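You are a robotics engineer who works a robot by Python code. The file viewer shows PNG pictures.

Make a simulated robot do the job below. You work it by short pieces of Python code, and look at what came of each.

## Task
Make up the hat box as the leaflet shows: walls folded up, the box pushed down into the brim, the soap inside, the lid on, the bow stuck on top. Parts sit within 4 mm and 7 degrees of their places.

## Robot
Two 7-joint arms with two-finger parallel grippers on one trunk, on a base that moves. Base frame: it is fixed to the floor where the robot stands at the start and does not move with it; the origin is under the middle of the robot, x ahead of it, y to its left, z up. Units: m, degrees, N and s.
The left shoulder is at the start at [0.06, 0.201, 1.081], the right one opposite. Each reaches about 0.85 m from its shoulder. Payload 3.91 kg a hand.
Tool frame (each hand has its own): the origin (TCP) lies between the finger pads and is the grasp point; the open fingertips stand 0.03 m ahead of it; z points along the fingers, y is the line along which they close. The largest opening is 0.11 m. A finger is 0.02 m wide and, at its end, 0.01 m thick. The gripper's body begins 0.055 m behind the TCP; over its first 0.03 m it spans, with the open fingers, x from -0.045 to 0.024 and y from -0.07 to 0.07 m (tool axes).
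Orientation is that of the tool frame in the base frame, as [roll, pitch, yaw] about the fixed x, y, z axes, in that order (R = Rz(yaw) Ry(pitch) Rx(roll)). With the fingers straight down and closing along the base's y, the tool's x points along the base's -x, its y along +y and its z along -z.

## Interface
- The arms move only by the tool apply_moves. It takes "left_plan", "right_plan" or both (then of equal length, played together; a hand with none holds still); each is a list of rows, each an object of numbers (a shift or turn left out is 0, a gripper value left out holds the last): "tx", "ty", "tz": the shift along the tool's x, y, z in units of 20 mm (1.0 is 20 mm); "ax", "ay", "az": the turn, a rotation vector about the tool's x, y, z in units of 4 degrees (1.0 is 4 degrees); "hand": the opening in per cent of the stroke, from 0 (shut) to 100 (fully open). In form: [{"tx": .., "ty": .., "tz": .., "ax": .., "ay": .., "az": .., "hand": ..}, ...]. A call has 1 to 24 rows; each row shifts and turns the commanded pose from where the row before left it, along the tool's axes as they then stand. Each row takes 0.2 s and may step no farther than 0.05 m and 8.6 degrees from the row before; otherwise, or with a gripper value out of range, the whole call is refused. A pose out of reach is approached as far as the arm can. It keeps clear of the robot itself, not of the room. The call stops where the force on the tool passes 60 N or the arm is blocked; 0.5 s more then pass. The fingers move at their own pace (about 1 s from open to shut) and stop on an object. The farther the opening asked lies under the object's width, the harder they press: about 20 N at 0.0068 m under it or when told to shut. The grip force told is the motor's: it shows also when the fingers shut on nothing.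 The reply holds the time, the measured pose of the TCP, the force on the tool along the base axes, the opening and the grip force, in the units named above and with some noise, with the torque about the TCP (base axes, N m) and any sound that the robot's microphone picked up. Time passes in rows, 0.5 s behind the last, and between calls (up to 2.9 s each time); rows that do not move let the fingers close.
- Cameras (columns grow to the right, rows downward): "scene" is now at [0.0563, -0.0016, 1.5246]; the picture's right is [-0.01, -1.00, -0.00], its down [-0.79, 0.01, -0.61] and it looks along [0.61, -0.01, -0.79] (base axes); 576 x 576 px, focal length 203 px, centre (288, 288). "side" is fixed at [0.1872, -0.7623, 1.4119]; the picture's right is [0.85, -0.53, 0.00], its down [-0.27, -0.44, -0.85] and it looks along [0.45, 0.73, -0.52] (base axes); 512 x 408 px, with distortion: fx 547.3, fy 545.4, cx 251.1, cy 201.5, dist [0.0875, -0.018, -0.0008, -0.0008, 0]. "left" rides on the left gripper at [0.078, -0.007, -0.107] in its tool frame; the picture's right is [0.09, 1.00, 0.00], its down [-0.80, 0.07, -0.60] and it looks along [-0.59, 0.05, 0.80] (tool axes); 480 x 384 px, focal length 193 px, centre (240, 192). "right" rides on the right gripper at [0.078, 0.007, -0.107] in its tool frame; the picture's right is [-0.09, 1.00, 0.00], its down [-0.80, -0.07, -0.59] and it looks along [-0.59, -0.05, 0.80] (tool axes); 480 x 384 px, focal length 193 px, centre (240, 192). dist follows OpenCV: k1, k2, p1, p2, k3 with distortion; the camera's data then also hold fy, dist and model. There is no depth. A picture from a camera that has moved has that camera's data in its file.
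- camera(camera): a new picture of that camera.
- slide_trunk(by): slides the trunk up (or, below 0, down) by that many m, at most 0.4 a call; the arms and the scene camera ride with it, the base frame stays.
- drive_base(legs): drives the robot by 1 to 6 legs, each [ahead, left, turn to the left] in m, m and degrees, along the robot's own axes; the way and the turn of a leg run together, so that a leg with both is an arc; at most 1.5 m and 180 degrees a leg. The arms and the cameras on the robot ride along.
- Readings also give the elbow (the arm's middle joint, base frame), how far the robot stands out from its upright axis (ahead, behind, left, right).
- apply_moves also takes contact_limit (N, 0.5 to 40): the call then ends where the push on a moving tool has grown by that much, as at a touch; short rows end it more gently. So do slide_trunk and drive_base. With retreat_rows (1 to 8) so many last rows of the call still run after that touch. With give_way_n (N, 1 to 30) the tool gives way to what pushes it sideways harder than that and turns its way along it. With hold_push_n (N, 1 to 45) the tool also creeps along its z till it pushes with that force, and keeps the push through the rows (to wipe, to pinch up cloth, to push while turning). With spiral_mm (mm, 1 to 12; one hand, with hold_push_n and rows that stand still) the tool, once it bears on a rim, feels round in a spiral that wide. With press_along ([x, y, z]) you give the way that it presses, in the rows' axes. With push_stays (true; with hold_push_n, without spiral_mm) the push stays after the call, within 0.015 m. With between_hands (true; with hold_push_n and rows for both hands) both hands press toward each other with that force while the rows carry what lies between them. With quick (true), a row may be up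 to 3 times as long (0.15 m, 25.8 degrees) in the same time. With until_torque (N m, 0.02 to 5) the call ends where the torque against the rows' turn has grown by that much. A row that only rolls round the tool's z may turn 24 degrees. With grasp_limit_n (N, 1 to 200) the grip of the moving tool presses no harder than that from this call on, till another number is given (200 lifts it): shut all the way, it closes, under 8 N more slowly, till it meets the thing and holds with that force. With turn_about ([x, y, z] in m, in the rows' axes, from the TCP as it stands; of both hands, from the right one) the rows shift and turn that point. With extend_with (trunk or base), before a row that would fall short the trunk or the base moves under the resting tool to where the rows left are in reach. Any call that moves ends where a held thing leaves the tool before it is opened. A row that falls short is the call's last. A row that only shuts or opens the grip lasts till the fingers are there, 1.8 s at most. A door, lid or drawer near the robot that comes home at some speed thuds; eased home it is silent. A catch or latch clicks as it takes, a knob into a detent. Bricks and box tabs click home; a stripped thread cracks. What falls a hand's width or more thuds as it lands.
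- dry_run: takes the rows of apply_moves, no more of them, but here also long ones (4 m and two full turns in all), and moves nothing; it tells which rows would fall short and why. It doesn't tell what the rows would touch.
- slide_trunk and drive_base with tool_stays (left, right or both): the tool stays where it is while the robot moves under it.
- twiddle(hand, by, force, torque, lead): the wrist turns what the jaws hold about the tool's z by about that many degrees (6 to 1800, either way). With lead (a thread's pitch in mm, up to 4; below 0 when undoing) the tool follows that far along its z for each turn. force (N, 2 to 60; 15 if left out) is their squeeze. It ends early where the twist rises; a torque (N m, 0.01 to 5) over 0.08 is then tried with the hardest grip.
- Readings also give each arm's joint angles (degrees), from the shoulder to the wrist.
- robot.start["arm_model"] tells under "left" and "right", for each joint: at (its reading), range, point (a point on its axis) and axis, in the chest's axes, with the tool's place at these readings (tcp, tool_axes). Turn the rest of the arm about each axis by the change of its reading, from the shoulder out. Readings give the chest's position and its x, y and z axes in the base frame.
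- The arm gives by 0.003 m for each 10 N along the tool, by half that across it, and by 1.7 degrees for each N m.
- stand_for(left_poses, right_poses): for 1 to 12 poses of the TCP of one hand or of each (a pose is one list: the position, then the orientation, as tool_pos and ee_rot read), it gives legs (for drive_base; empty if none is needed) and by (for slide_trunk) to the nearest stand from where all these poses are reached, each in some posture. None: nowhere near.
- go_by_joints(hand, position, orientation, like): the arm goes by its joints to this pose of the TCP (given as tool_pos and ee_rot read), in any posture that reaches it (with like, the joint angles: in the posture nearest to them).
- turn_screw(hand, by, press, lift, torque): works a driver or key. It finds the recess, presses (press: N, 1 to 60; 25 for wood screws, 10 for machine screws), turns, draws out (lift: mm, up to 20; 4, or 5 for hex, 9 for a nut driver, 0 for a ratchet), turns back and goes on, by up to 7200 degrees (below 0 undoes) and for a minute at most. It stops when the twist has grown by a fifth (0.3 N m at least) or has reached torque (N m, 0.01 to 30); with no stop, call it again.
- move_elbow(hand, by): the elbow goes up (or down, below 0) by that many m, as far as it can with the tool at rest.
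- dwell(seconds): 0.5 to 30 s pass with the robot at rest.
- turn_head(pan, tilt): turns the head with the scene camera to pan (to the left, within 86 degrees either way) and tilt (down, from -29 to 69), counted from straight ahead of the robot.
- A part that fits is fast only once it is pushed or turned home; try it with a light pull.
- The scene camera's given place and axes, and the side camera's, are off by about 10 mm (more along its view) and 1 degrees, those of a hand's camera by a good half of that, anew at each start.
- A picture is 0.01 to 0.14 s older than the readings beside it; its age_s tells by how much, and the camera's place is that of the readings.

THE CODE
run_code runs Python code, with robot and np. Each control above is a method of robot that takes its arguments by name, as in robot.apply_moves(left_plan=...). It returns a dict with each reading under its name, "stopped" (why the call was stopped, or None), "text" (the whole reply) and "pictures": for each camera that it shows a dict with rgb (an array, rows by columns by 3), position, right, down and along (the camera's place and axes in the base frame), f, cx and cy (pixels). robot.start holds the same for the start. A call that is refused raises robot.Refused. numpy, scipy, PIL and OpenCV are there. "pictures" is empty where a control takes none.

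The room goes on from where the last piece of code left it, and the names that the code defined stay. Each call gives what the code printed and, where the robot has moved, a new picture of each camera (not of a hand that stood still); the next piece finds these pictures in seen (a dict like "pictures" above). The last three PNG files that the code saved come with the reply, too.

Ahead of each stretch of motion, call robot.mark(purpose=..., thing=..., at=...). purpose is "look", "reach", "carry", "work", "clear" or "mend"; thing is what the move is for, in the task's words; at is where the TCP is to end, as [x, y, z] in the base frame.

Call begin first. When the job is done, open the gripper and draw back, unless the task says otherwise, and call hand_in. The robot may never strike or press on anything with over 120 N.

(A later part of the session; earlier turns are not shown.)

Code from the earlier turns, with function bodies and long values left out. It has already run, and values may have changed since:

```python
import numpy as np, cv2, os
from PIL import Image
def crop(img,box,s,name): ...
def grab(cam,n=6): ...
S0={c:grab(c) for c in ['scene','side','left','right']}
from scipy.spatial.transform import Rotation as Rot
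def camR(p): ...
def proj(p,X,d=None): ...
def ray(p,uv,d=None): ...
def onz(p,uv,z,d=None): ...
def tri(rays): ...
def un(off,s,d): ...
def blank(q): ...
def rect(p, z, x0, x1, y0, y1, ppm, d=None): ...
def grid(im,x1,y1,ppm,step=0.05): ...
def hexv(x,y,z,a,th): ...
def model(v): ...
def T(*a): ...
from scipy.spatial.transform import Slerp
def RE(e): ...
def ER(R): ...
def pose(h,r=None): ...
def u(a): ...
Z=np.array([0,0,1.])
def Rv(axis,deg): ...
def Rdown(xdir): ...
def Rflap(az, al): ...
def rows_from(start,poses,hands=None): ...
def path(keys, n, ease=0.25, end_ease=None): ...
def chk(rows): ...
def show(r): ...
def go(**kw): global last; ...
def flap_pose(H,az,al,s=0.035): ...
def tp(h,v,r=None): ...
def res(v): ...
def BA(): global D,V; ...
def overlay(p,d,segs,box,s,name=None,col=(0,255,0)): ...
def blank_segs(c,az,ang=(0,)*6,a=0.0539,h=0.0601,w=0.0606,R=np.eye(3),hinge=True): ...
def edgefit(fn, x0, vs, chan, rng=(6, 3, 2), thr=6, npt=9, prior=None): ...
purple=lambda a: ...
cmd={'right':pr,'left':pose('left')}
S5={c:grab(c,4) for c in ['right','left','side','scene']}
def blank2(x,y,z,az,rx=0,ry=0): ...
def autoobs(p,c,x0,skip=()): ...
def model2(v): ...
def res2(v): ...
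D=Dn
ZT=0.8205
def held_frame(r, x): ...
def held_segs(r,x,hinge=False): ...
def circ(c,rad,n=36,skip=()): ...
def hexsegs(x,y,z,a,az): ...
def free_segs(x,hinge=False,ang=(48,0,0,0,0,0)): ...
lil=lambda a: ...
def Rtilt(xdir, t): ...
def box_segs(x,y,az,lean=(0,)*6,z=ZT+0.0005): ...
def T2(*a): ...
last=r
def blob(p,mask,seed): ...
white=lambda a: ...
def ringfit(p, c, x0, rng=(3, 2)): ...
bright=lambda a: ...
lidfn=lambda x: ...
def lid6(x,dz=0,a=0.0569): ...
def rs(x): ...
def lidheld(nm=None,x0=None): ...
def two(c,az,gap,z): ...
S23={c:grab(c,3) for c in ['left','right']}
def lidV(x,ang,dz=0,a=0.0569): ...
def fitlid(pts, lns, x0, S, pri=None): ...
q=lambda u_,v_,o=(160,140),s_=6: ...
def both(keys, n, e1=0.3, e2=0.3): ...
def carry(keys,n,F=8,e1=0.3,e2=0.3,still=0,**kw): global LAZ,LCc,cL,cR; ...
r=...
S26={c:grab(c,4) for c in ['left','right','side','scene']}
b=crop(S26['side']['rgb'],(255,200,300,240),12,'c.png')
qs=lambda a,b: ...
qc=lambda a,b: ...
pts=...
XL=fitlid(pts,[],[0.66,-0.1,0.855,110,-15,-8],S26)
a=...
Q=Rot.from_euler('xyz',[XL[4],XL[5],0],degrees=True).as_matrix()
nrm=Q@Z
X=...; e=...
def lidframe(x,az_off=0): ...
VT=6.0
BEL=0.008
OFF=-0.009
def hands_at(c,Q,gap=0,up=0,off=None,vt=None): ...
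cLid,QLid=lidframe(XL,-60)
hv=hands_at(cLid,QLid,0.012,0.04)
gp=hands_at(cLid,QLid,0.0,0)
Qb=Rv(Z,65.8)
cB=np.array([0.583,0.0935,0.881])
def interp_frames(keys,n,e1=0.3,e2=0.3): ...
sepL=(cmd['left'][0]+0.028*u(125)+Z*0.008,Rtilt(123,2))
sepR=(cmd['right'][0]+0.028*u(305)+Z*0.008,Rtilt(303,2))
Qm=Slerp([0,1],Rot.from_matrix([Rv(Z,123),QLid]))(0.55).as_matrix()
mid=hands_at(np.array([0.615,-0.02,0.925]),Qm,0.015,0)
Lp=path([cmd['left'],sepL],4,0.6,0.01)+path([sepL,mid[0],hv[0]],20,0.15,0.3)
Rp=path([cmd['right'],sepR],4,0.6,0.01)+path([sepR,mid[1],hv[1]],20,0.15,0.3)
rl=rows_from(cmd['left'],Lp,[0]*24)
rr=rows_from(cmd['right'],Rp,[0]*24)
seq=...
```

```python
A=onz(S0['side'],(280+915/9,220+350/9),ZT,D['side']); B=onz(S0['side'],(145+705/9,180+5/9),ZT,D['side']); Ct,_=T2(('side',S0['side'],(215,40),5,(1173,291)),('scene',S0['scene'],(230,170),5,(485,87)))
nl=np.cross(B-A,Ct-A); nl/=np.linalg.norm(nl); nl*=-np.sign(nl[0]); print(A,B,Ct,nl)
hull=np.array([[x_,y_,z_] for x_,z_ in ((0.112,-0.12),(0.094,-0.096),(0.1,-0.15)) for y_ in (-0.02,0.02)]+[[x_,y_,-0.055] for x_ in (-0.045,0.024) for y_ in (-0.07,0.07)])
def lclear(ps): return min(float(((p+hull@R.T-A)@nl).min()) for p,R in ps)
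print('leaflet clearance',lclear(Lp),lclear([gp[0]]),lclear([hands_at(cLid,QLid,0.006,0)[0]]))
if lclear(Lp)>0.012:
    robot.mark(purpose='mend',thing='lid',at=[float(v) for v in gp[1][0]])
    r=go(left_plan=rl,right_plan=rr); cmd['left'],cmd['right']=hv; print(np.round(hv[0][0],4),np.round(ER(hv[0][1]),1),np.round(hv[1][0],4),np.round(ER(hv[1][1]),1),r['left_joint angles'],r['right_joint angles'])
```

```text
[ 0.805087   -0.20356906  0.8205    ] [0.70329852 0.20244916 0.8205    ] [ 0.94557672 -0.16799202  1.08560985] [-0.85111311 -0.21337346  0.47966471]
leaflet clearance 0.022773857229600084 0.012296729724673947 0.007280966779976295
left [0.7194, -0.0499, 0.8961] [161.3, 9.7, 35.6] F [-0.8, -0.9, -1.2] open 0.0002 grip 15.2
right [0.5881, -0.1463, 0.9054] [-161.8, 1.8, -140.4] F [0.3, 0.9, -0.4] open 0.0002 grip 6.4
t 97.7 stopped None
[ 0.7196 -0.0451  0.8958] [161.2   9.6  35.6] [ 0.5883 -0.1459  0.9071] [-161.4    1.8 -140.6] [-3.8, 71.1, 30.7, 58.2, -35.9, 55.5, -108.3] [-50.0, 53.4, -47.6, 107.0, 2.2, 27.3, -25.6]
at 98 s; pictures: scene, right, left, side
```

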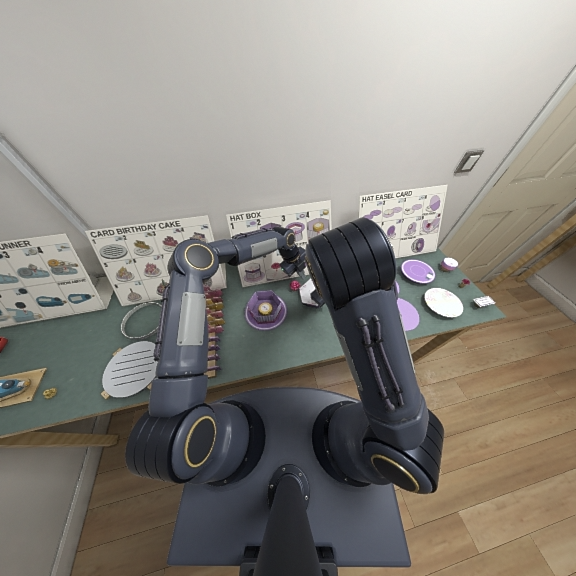

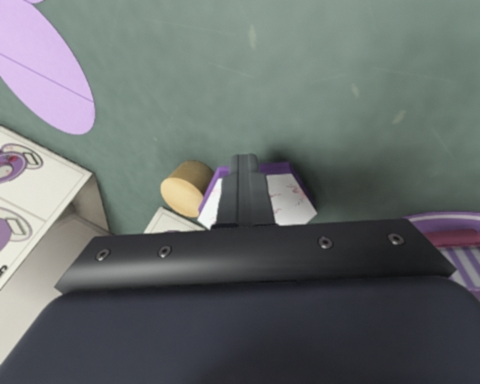

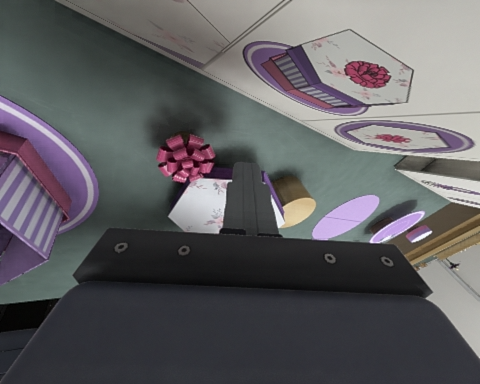

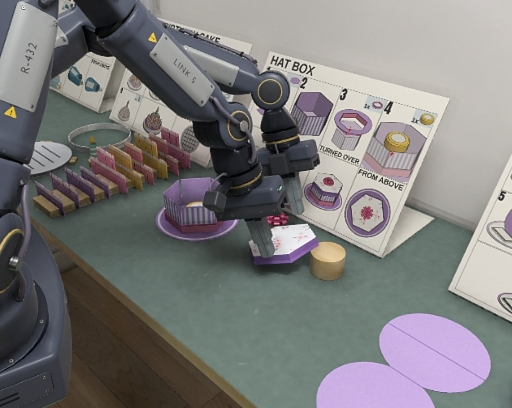

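```python
S27={c:grab(c,3) for c in ['left','right','side']}; r27=last
def lsegs(x,dz=0,a=0.0569): return [(lidV(x,g,dz,a),lidV(x,g+60,dz,a)) for g in range(30,390,60)]
sg=lsegs(XL)+lsegs(XL,-0.0155,0.0587)
a=overlay(S27['left'],D['left'],sg,(145,120,325,240),6); b=overlay(S27['right'],D['right'],sg,(155,120,335,240),6); Image.fromarray(np.vstack([a,b])).save('a.png')
a=crop(S27['left']['rgb'],(145,120,325,240),6,'b.png'); b=crop(S27['right']['rgb'],(155,120,335,240),6,'b.png'); Image.fromarray(np.vstack([a,b])).save('b.png')
crop(S27['side']['rgb'],(205,95,365,290),5,'c.png');
```

```text
at 98 s; pictures: a.png, b.png, c.png
```

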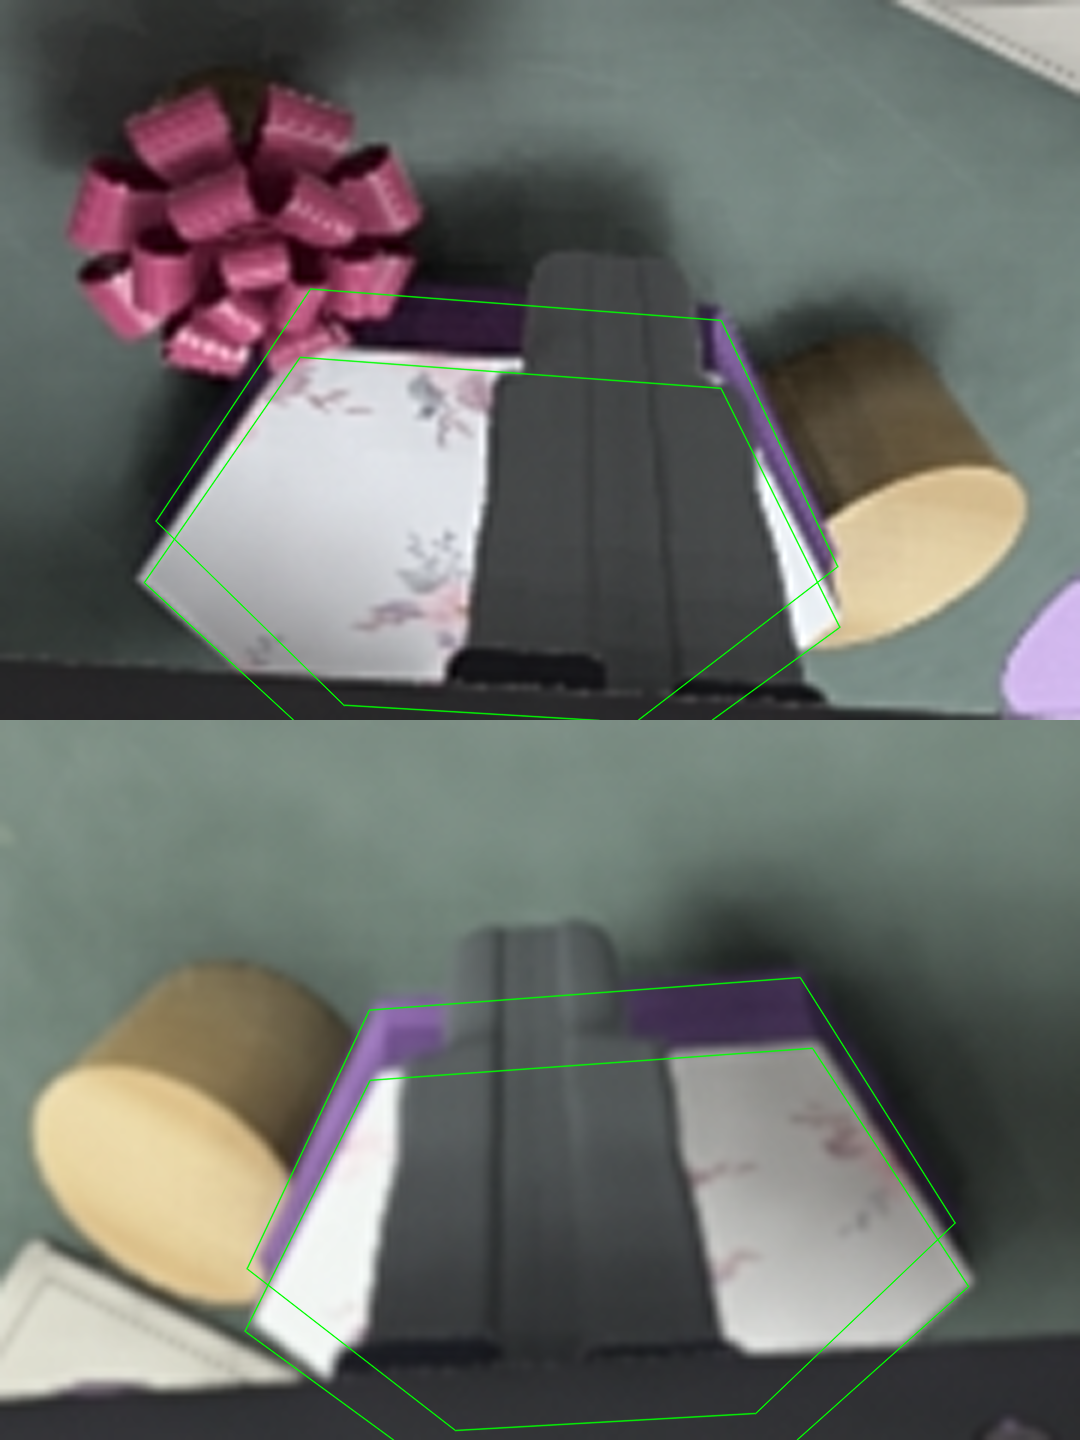

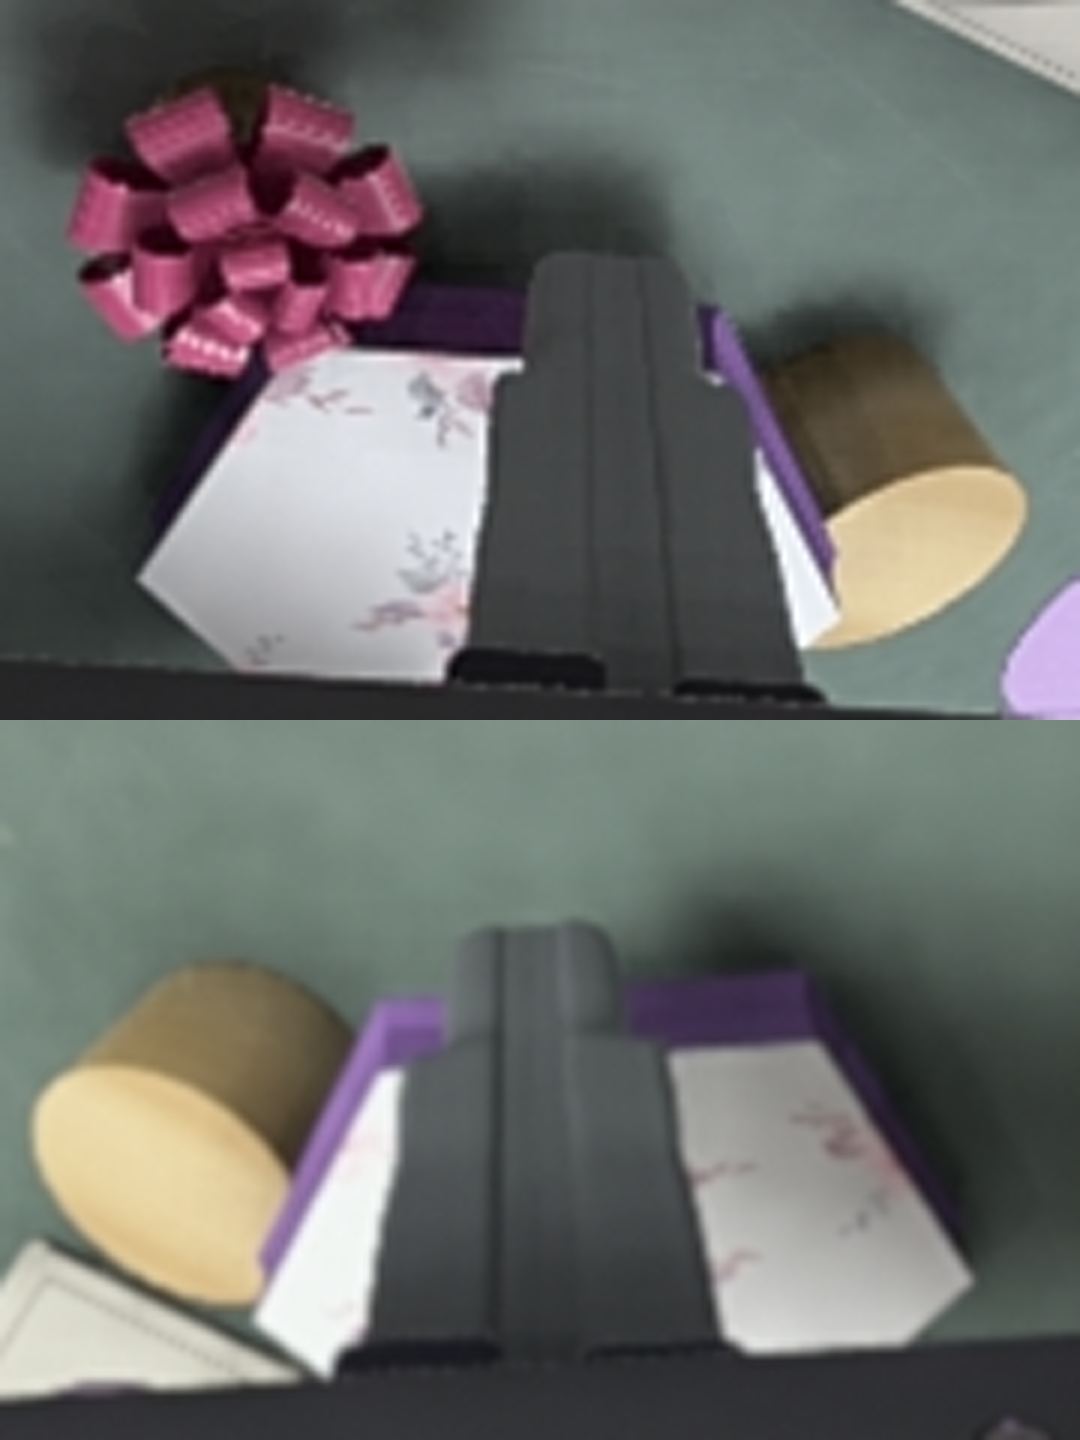

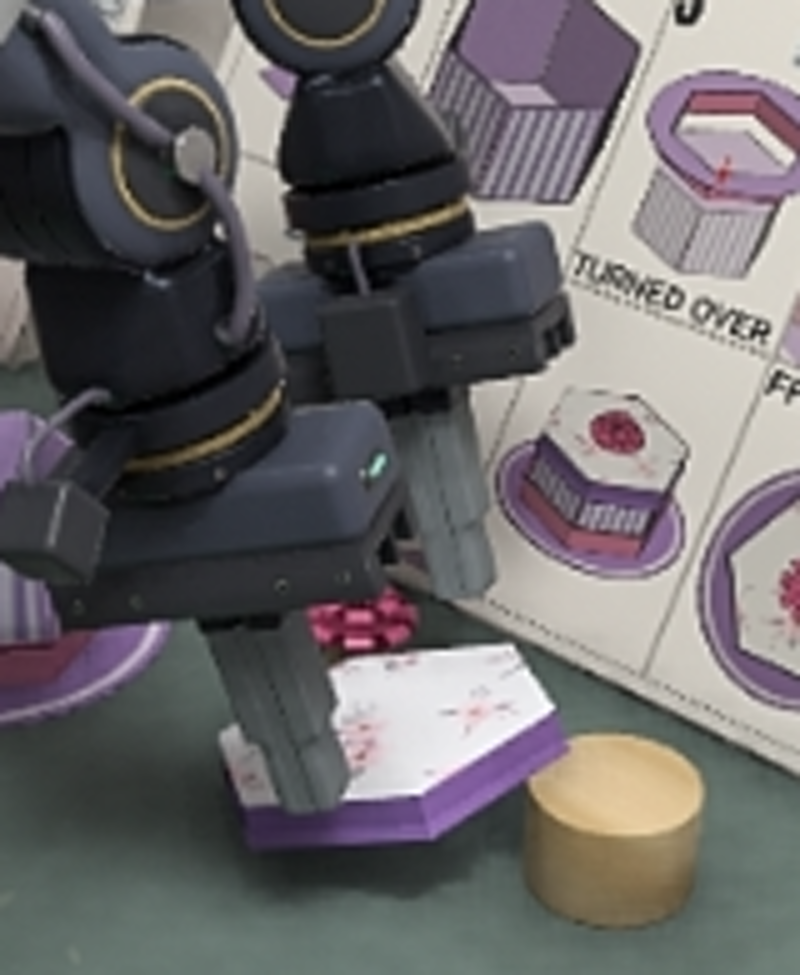

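```python
ql=lambda a,b:q(a,b,(145,120),6); qr=lambda a,b:q(a,b-720,(155,120),6)
Sx={'side':S26['side'],'scene':S26['scene'],'left':S27['left'],'right':S27['right']}
pts2=pts+[('left',30,0,ql(137,578)),('left',210,0,ql(841,616)),('left',270,1,ql(719,307)),('right',150,0,qr(383,1070)),('right',90,0,qr(818,1042)),('right',30,0,qr(975,1280)),('right',210,0,qr(254,1320)),('right',150,1,qr(380,1001)),('right',90,1,qr(802,969))]
XL2=fitlid(pts2,[('left',270,330,ql(350,350)),('left',270,330,ql(515,359))],XL,Sx)
cLid,QLid=lidframe(XL2,-60)
cmd['left']=(np.array([0.7194,-0.049,0.896]),hv[0][1]); cmd['right']=(np.array([0.588,-0.1458,0.906]),hv[1][1])
a1=hands_at(cLid,QLid,0.006,0.012); a2=hands_at(cLid,QLid,0.004,0.0); gL=hands_at(cLid,QLid,-0.0005,0)[0]; gR=hands_at(cLid,QLid,0.002,0)[1]
Lp=path([cmd['left'],a1[0],a2[0],gL],10,0.25,0.5); Rp=path([cmd['right'],a1[1],a2[1],gR],10,0.25,0.5)
print('leaflet',lclear(Lp),'tips',np.round(gL[0]+0.03*gL[1][:,2],4),np.round(gR[0]+0.03*gR[1][:,2],4))
robot.mark(purpose='mend',thing='lid',at=[float(v) for v in gR[0]])
r=go(left_plan=rows_from(cmd['left'],Lp),right_plan=rows_from(cmd['right'],Rp)); cmd['left'],cmd['right']=gL,gR; print(np.round(gL[0],4),np.round(gR[0],4))
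```

```text
[  0.6553  -0.1015   0.8538  99.3767 -16.6294  -8.5598] res [ 0.2  0.7 -0.4  1.  -0.4  1.2  0.1  1.1 -0.4  0.7 -0.4  0.4  0.3  0.2
 -0.5  0.6  0.2  0.8  0.  -0.2  0.  -0.2 -0.6  0.5 -0.3  0.2 -0.   0.3
  0.6 -0.7 -1.1  0.1 -0.7  0.7 -0.8  0.8 -0.3  0.4 -0.7  0.6 -0.2  0.7
 -0.2  0.9  0.3  1.2  0.3  0.7]
leaflet 0.008252057745735012 tips [ 0.7174 -0.0743  0.829 ] [ 0.6089 -0.1576  0.8379]
left [0.7158, -0.0644, 0.8559] [161.5, 9.3, 35.7] F [1.0, -0.5, 0.0] open 0.0002 grip 16.0
right [0.6028, -0.1493, 0.8657] [-161.7, 1.8, -140.8] F [-1.0, 0.6, -0.2] open 0.0002 grip 6.8
t 100.6 stopped None
[ 0.7156 -0.0638  0.8571] [ 0.6022 -0.151   0.8663]
at 101 s; pictures: scene, right, left, side
```

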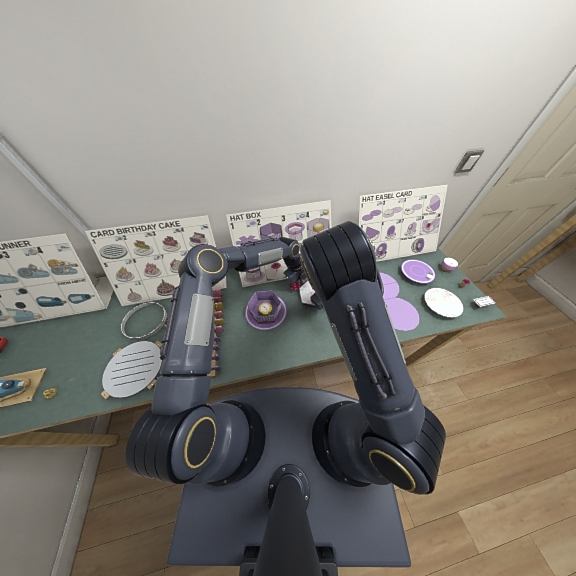

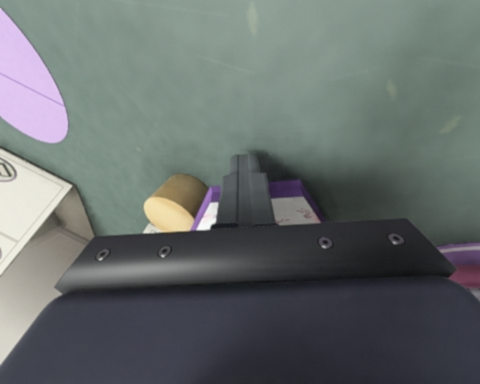

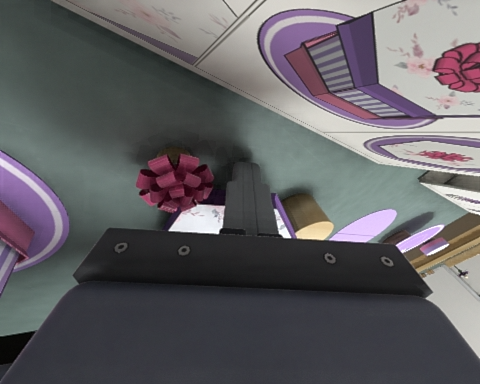

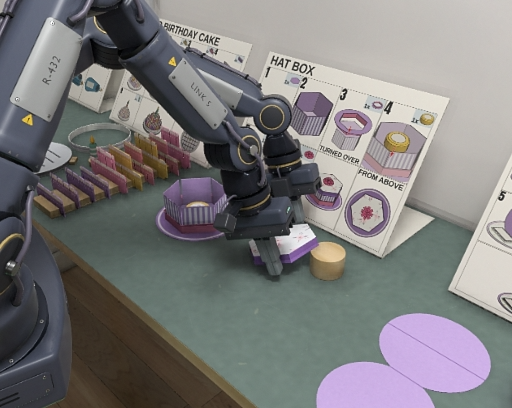

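```python
r=go(left_plan=[dict(tz=0.)]*7,right_plan=[dict(tz=0.)]*7,hold_push_n=15,between_hands=True); print(r['left_mean force'],r['right_mean force'],r['left_wrist_torque'],r['right_wrist_torque'])
S28={c:grab(c,3) for c in ['left','right','side']}; r28=last
sg=lsegs(XL2)+lsegs(XL2,-0.0155,0.0587)
a=overlay(S28['left'],D['left'],sg,(130,140,340,240),6); b=overlay(S28['right'],D['right'],sg,(130,140,340,240),6); Image.fromarray(np.vstack([a,b])).save('a.png')
overlay(S28['side'],D['side'],sg,(235,200,360,290),8,'b.png');
```

```text
left [0.7163, -0.0644, 0.8574] [161.3, 8.2, 36.2] F [11.2, 8.6, 0.6] open 0.0002 grip 16.1
right [0.6043, -0.1486, 0.8642] [-161.9, 0.6, -141.2] F [-12.2, -10.0, 2.6] open 0.0002 grip 6.6
t 102.2 stopped None
[10.61, 7.82, 0.77] [-10.92, -8.32, 2.08] [0.15, -0.19, 0.05] [-0.18, 0.24, -0.05]
at 102 s; pictures: scene, side, a.png, b.png
```

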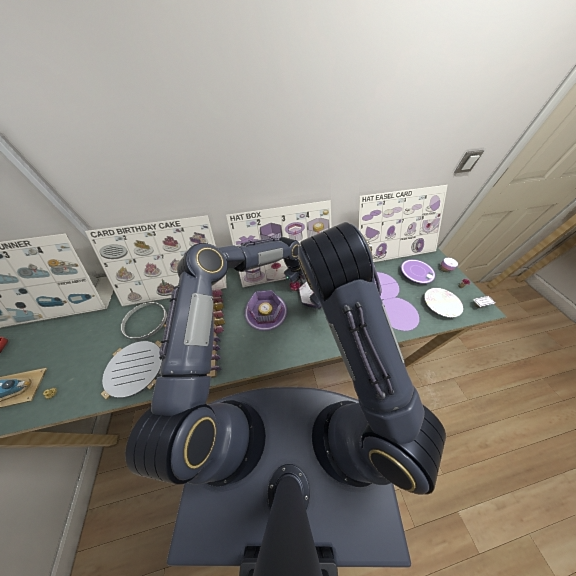

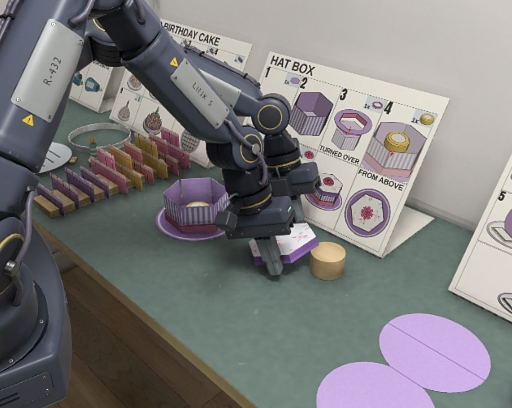

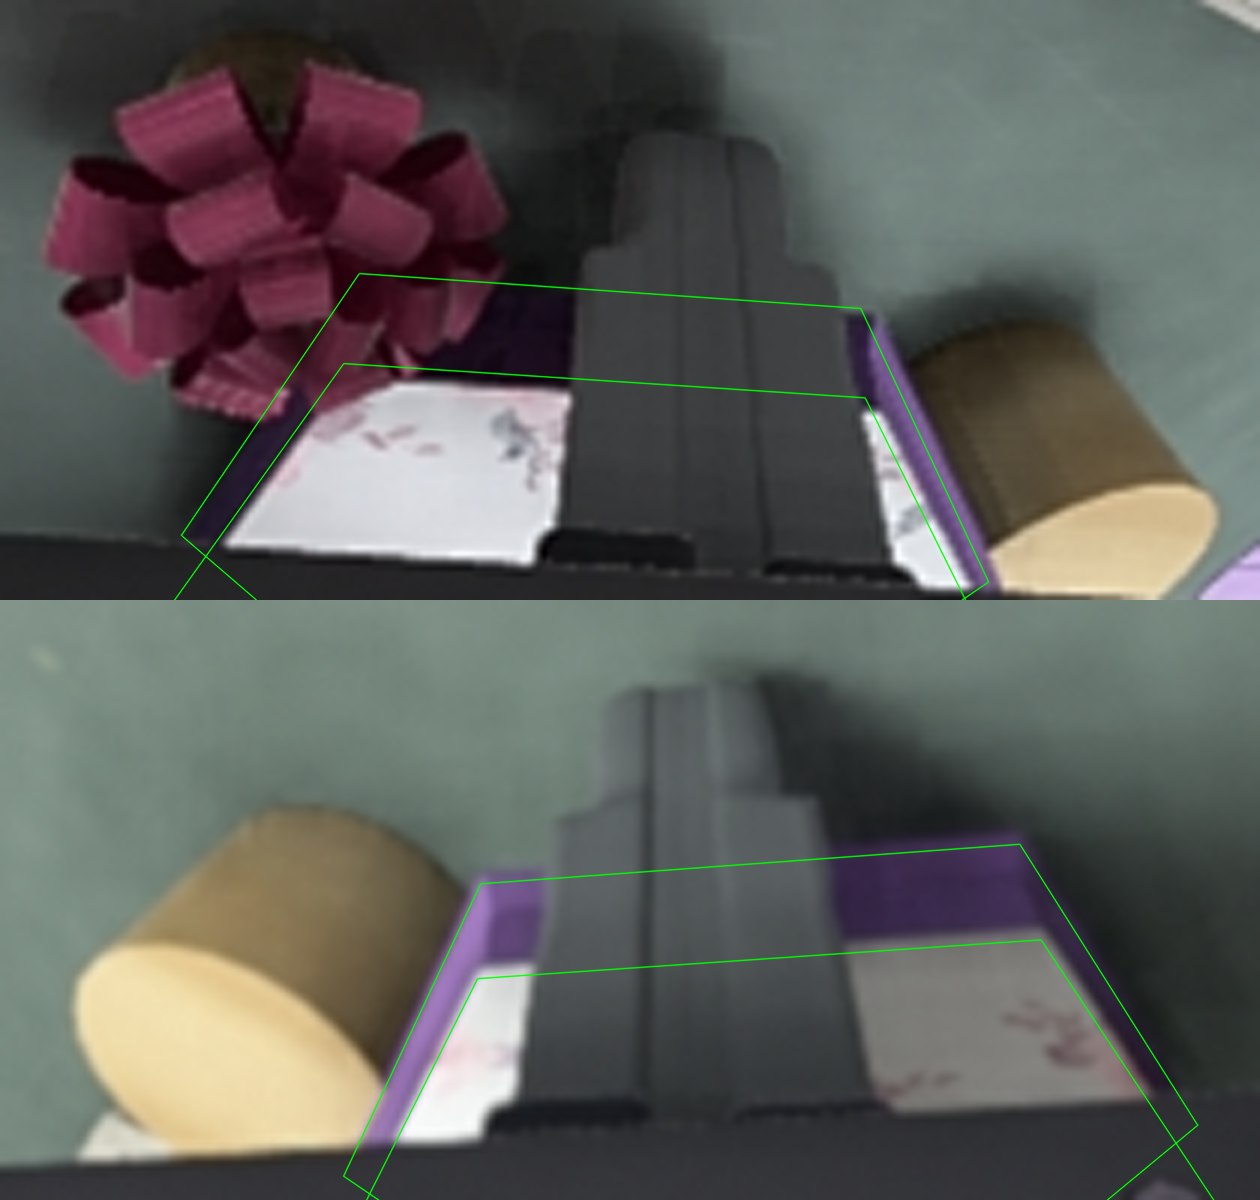

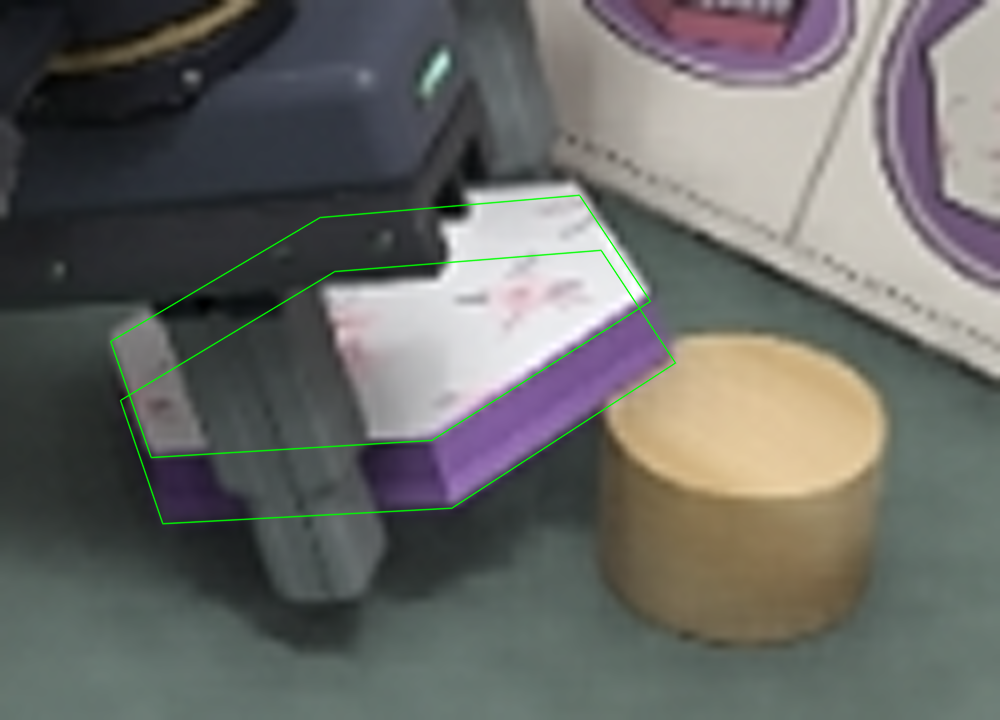

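```python
Fr=(cLid.copy(),QLid.copy()); HL,HR=cmd['left'],cmd['right']
def plan2(keys,n,e1=0.25,e2=0.25):
    ps=path([Fr]+keys,n,e1,e2)
    mv=lambda H:[(c+Q@Fr[1].T@(H[0]-Fr[0]),Q@Fr[1].T@H[1]) for c,Q in ps]
    return ps,mv(HL),mv(HR)
def carry2(keys,n,F=15,e1=0.25,e2=0.25,still=0,**kw):
    global Fr,HL,HR
    ps,L,R_=plan2(keys,n,e1,e2); L+=[L[-1]]*still; R_+=[R_[-1]]*still
    rl,rr=rows_from(HL,L),rows_from(HR,R_); print(chk(rl),chk(rr))
    r=go(left_plan=rl,right_plan=rr,hold_push_n=F,between_hands=True,**kw)
    Fr,HL,HR=ps[-1],L[-1],R_[-1]; print('wanted',np.round(HL[0],4),np.round(ER(HL[1]),1),np.round(HR[0],4),np.round(ER(HR[1]),1),'apart',np.linalg.norm(pose('left')[0]-pose('right')[0])); return r
sl=Slerp([0,1],Rot.from_matrix([QLid,Rv(Z,44)]))
keys=[(cLid+np.array([-0.009,-0.008,0.012]),sl(0.08).as_matrix()),(np.array([0.635,-0.098,0.897]),sl(0.7).as_matrix()),(np.array([0.619,-0.045,0.917]),Rv(Z,49))]
ps,L,R_=plan2(keys,24)
bowc=np.array([0.6936,-0.0238,0.847])
print([round(min(np.linalg.norm(c+Q@(0.0678*u(a)+Z*dz)-bowc) for a in range(30,360,60) for dz in (0,-0.0155)),3) for c,Q in ps[:14]])
print([round(np.linalg.norm(p+0.03*R[:,2]-bowc),3) for p,R in L])
t=robot.dry_run(left_plan=rows_from(HL,L),right_plan=rows_from(HR,R_))['text']; print(t)
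if t.startswith('every'):
    robot.mark(purpose='carry',thing='lid',at=[0.563,0.026,0.888])
    r=carry2(keys,24)
```

```text
[np.float64(0.022), np.float64(0.024), np.float64(0.026), np.float64(0.03), np.float64(0.033), np.float64(0.035), np.float64(0.036), np.float64(0.037), np.float64(0.038), np.float64(0.039), np.float64(0.041), np.float64(0.043), np.float64(0.046), np.float64(0.05)]
[np.float64(0.059), np.float64(0.059), np.float64(0.059), np.float64(0.06), np.float64(0.059), np.float64(0.058), np.float64(0.056), np.float64(0.054), np.float64(0.052), np.float64(0.051), np.float64(0.049), np.float64(0.047), np.float64(0.046), np.float64(0.045), np.float64(0.043), np.float64(0.041), np.float64(0.04), np.float64(0.041), np.float64(0.043), np.float64(0.047), np.float64(0.051), np.float64(0.054), np.float64(0.056), np.float64(0.056)]
every row is in reach
(np.float64(0.0098), np.float64(1.4)) (np.float64(0.0078), np.float64(1.4))
left [0.6712, 0.0006, 0.9243] [179.9, 4.8, 49.2] F [10.1, 10.6, 0.0] open 0.0002 grip 16.1
right [0.5798, -0.1054, 0.9196] [179.6, 5.0, -131.1] F [-8.7, -11.7, -0.9] open 0.0002 grip 6.7
t 107.3 stopped None
wanted [0.672  0.0023 0.9223] [180.   6.  49.] [ 0.5779 -0.106   0.9223] [-180.    6. -131.] apart 0.14004302910177288
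at 107 s; pictures: scene, right, left, side
```

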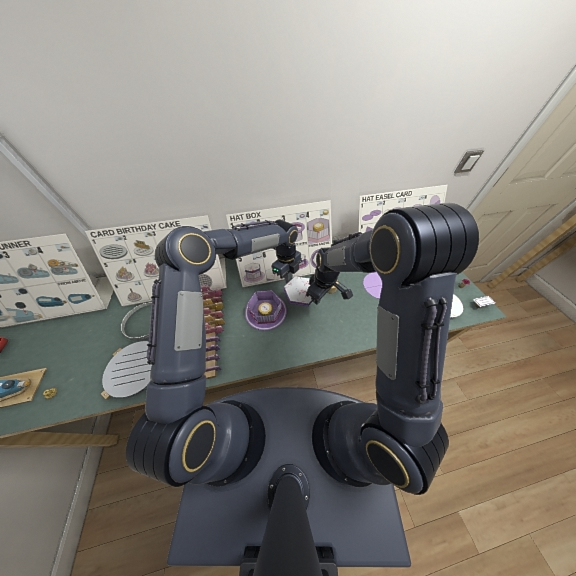

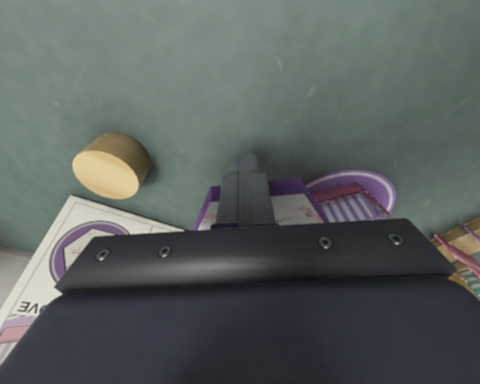

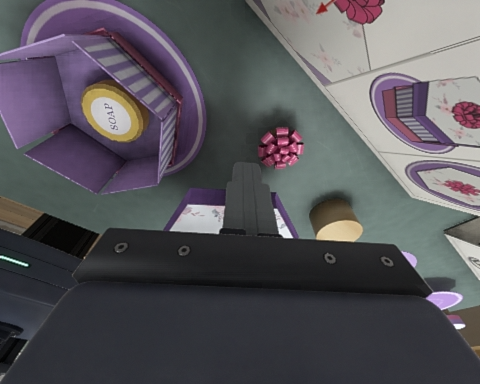

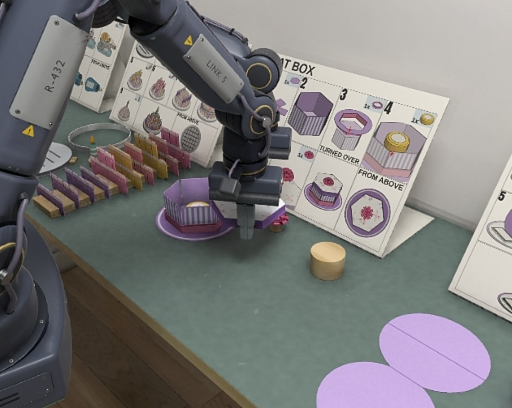

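```python
S29={c:grab(c,3) for c in ['left','right']}; r29=last
keys=[(np.array([0.5832,0.0935,0.917]),Rv(Z,65.8))]
ps,L,R_=plan2(keys,24); t=robot.dry_run(left_plan=rows_from(HL,L),right_plan=rows_from(HR,R_))['text']; print(t)
if t.startswith('every'): r=carry2(keys,24,e1=0.2,e2=0.2)
```

```text
every row is in reach
(np.float64(0.0084), np.float64(0.87)) (np.float64(0.0069), np.float64(0.87))
left [0.6173, 0.1545, 0.9225] [179.9, 5.3, 66.1] F [6.1, 13.5, 0.5] open 0.0002 grip 15.8
right [0.5654, 0.0243, 0.92] [179.7, 4.9, -114.4] F [-6.4, -13.5, -0.2] open 0.0002 grip 6.2
t 112.5 stopped None
wanted [0.6203 0.1541 0.9223] [180.    6.   65.8] [0.5615 0.0233 0.9223] [-180.     6.  -114.2] apart 0.14018523460050988
at 113 s; pictures: scene, right, left, side
```

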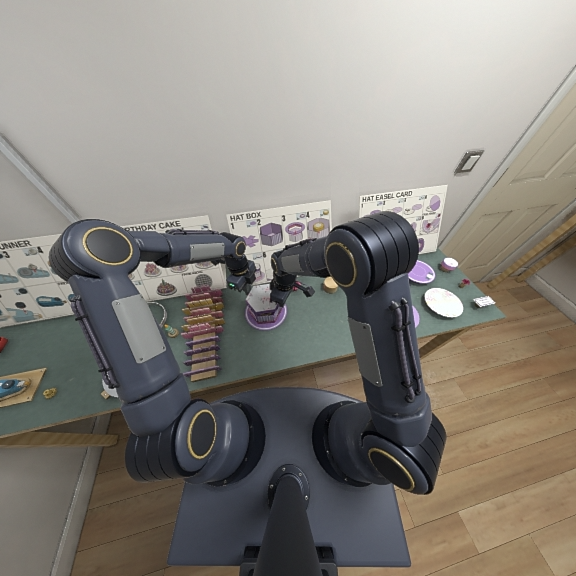

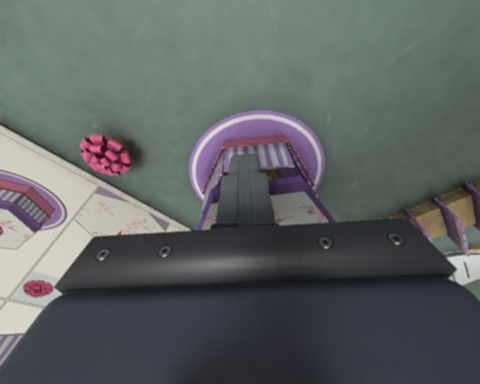

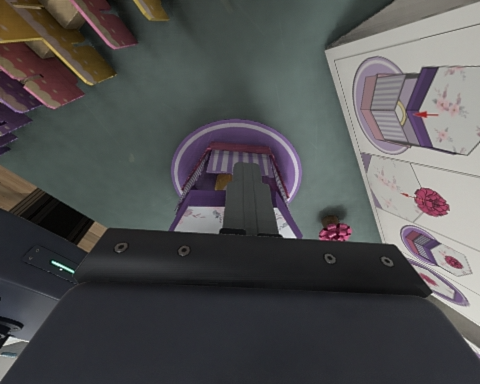

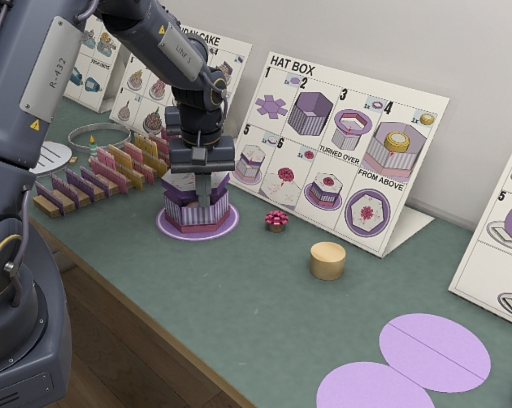

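```python
S30={c:grab(c,5) for c in ['left','right','side','scene']}; r30=last
def gam(im,g=0.6): return (255*(im/255.)**g).astype(np.uint8)
crop(gam(S30['left']['rgb']),(160,110,315,245),9,'a.png'); crop(gam(S30['right']['rgb']),(180,105,345,235),9,'b.png'); crop(gam(S30['side']['rgb']),(150,160,250,248),13,'c.png');
```

```text
at 113 s; pictures: a.png, b.png, c.png
```

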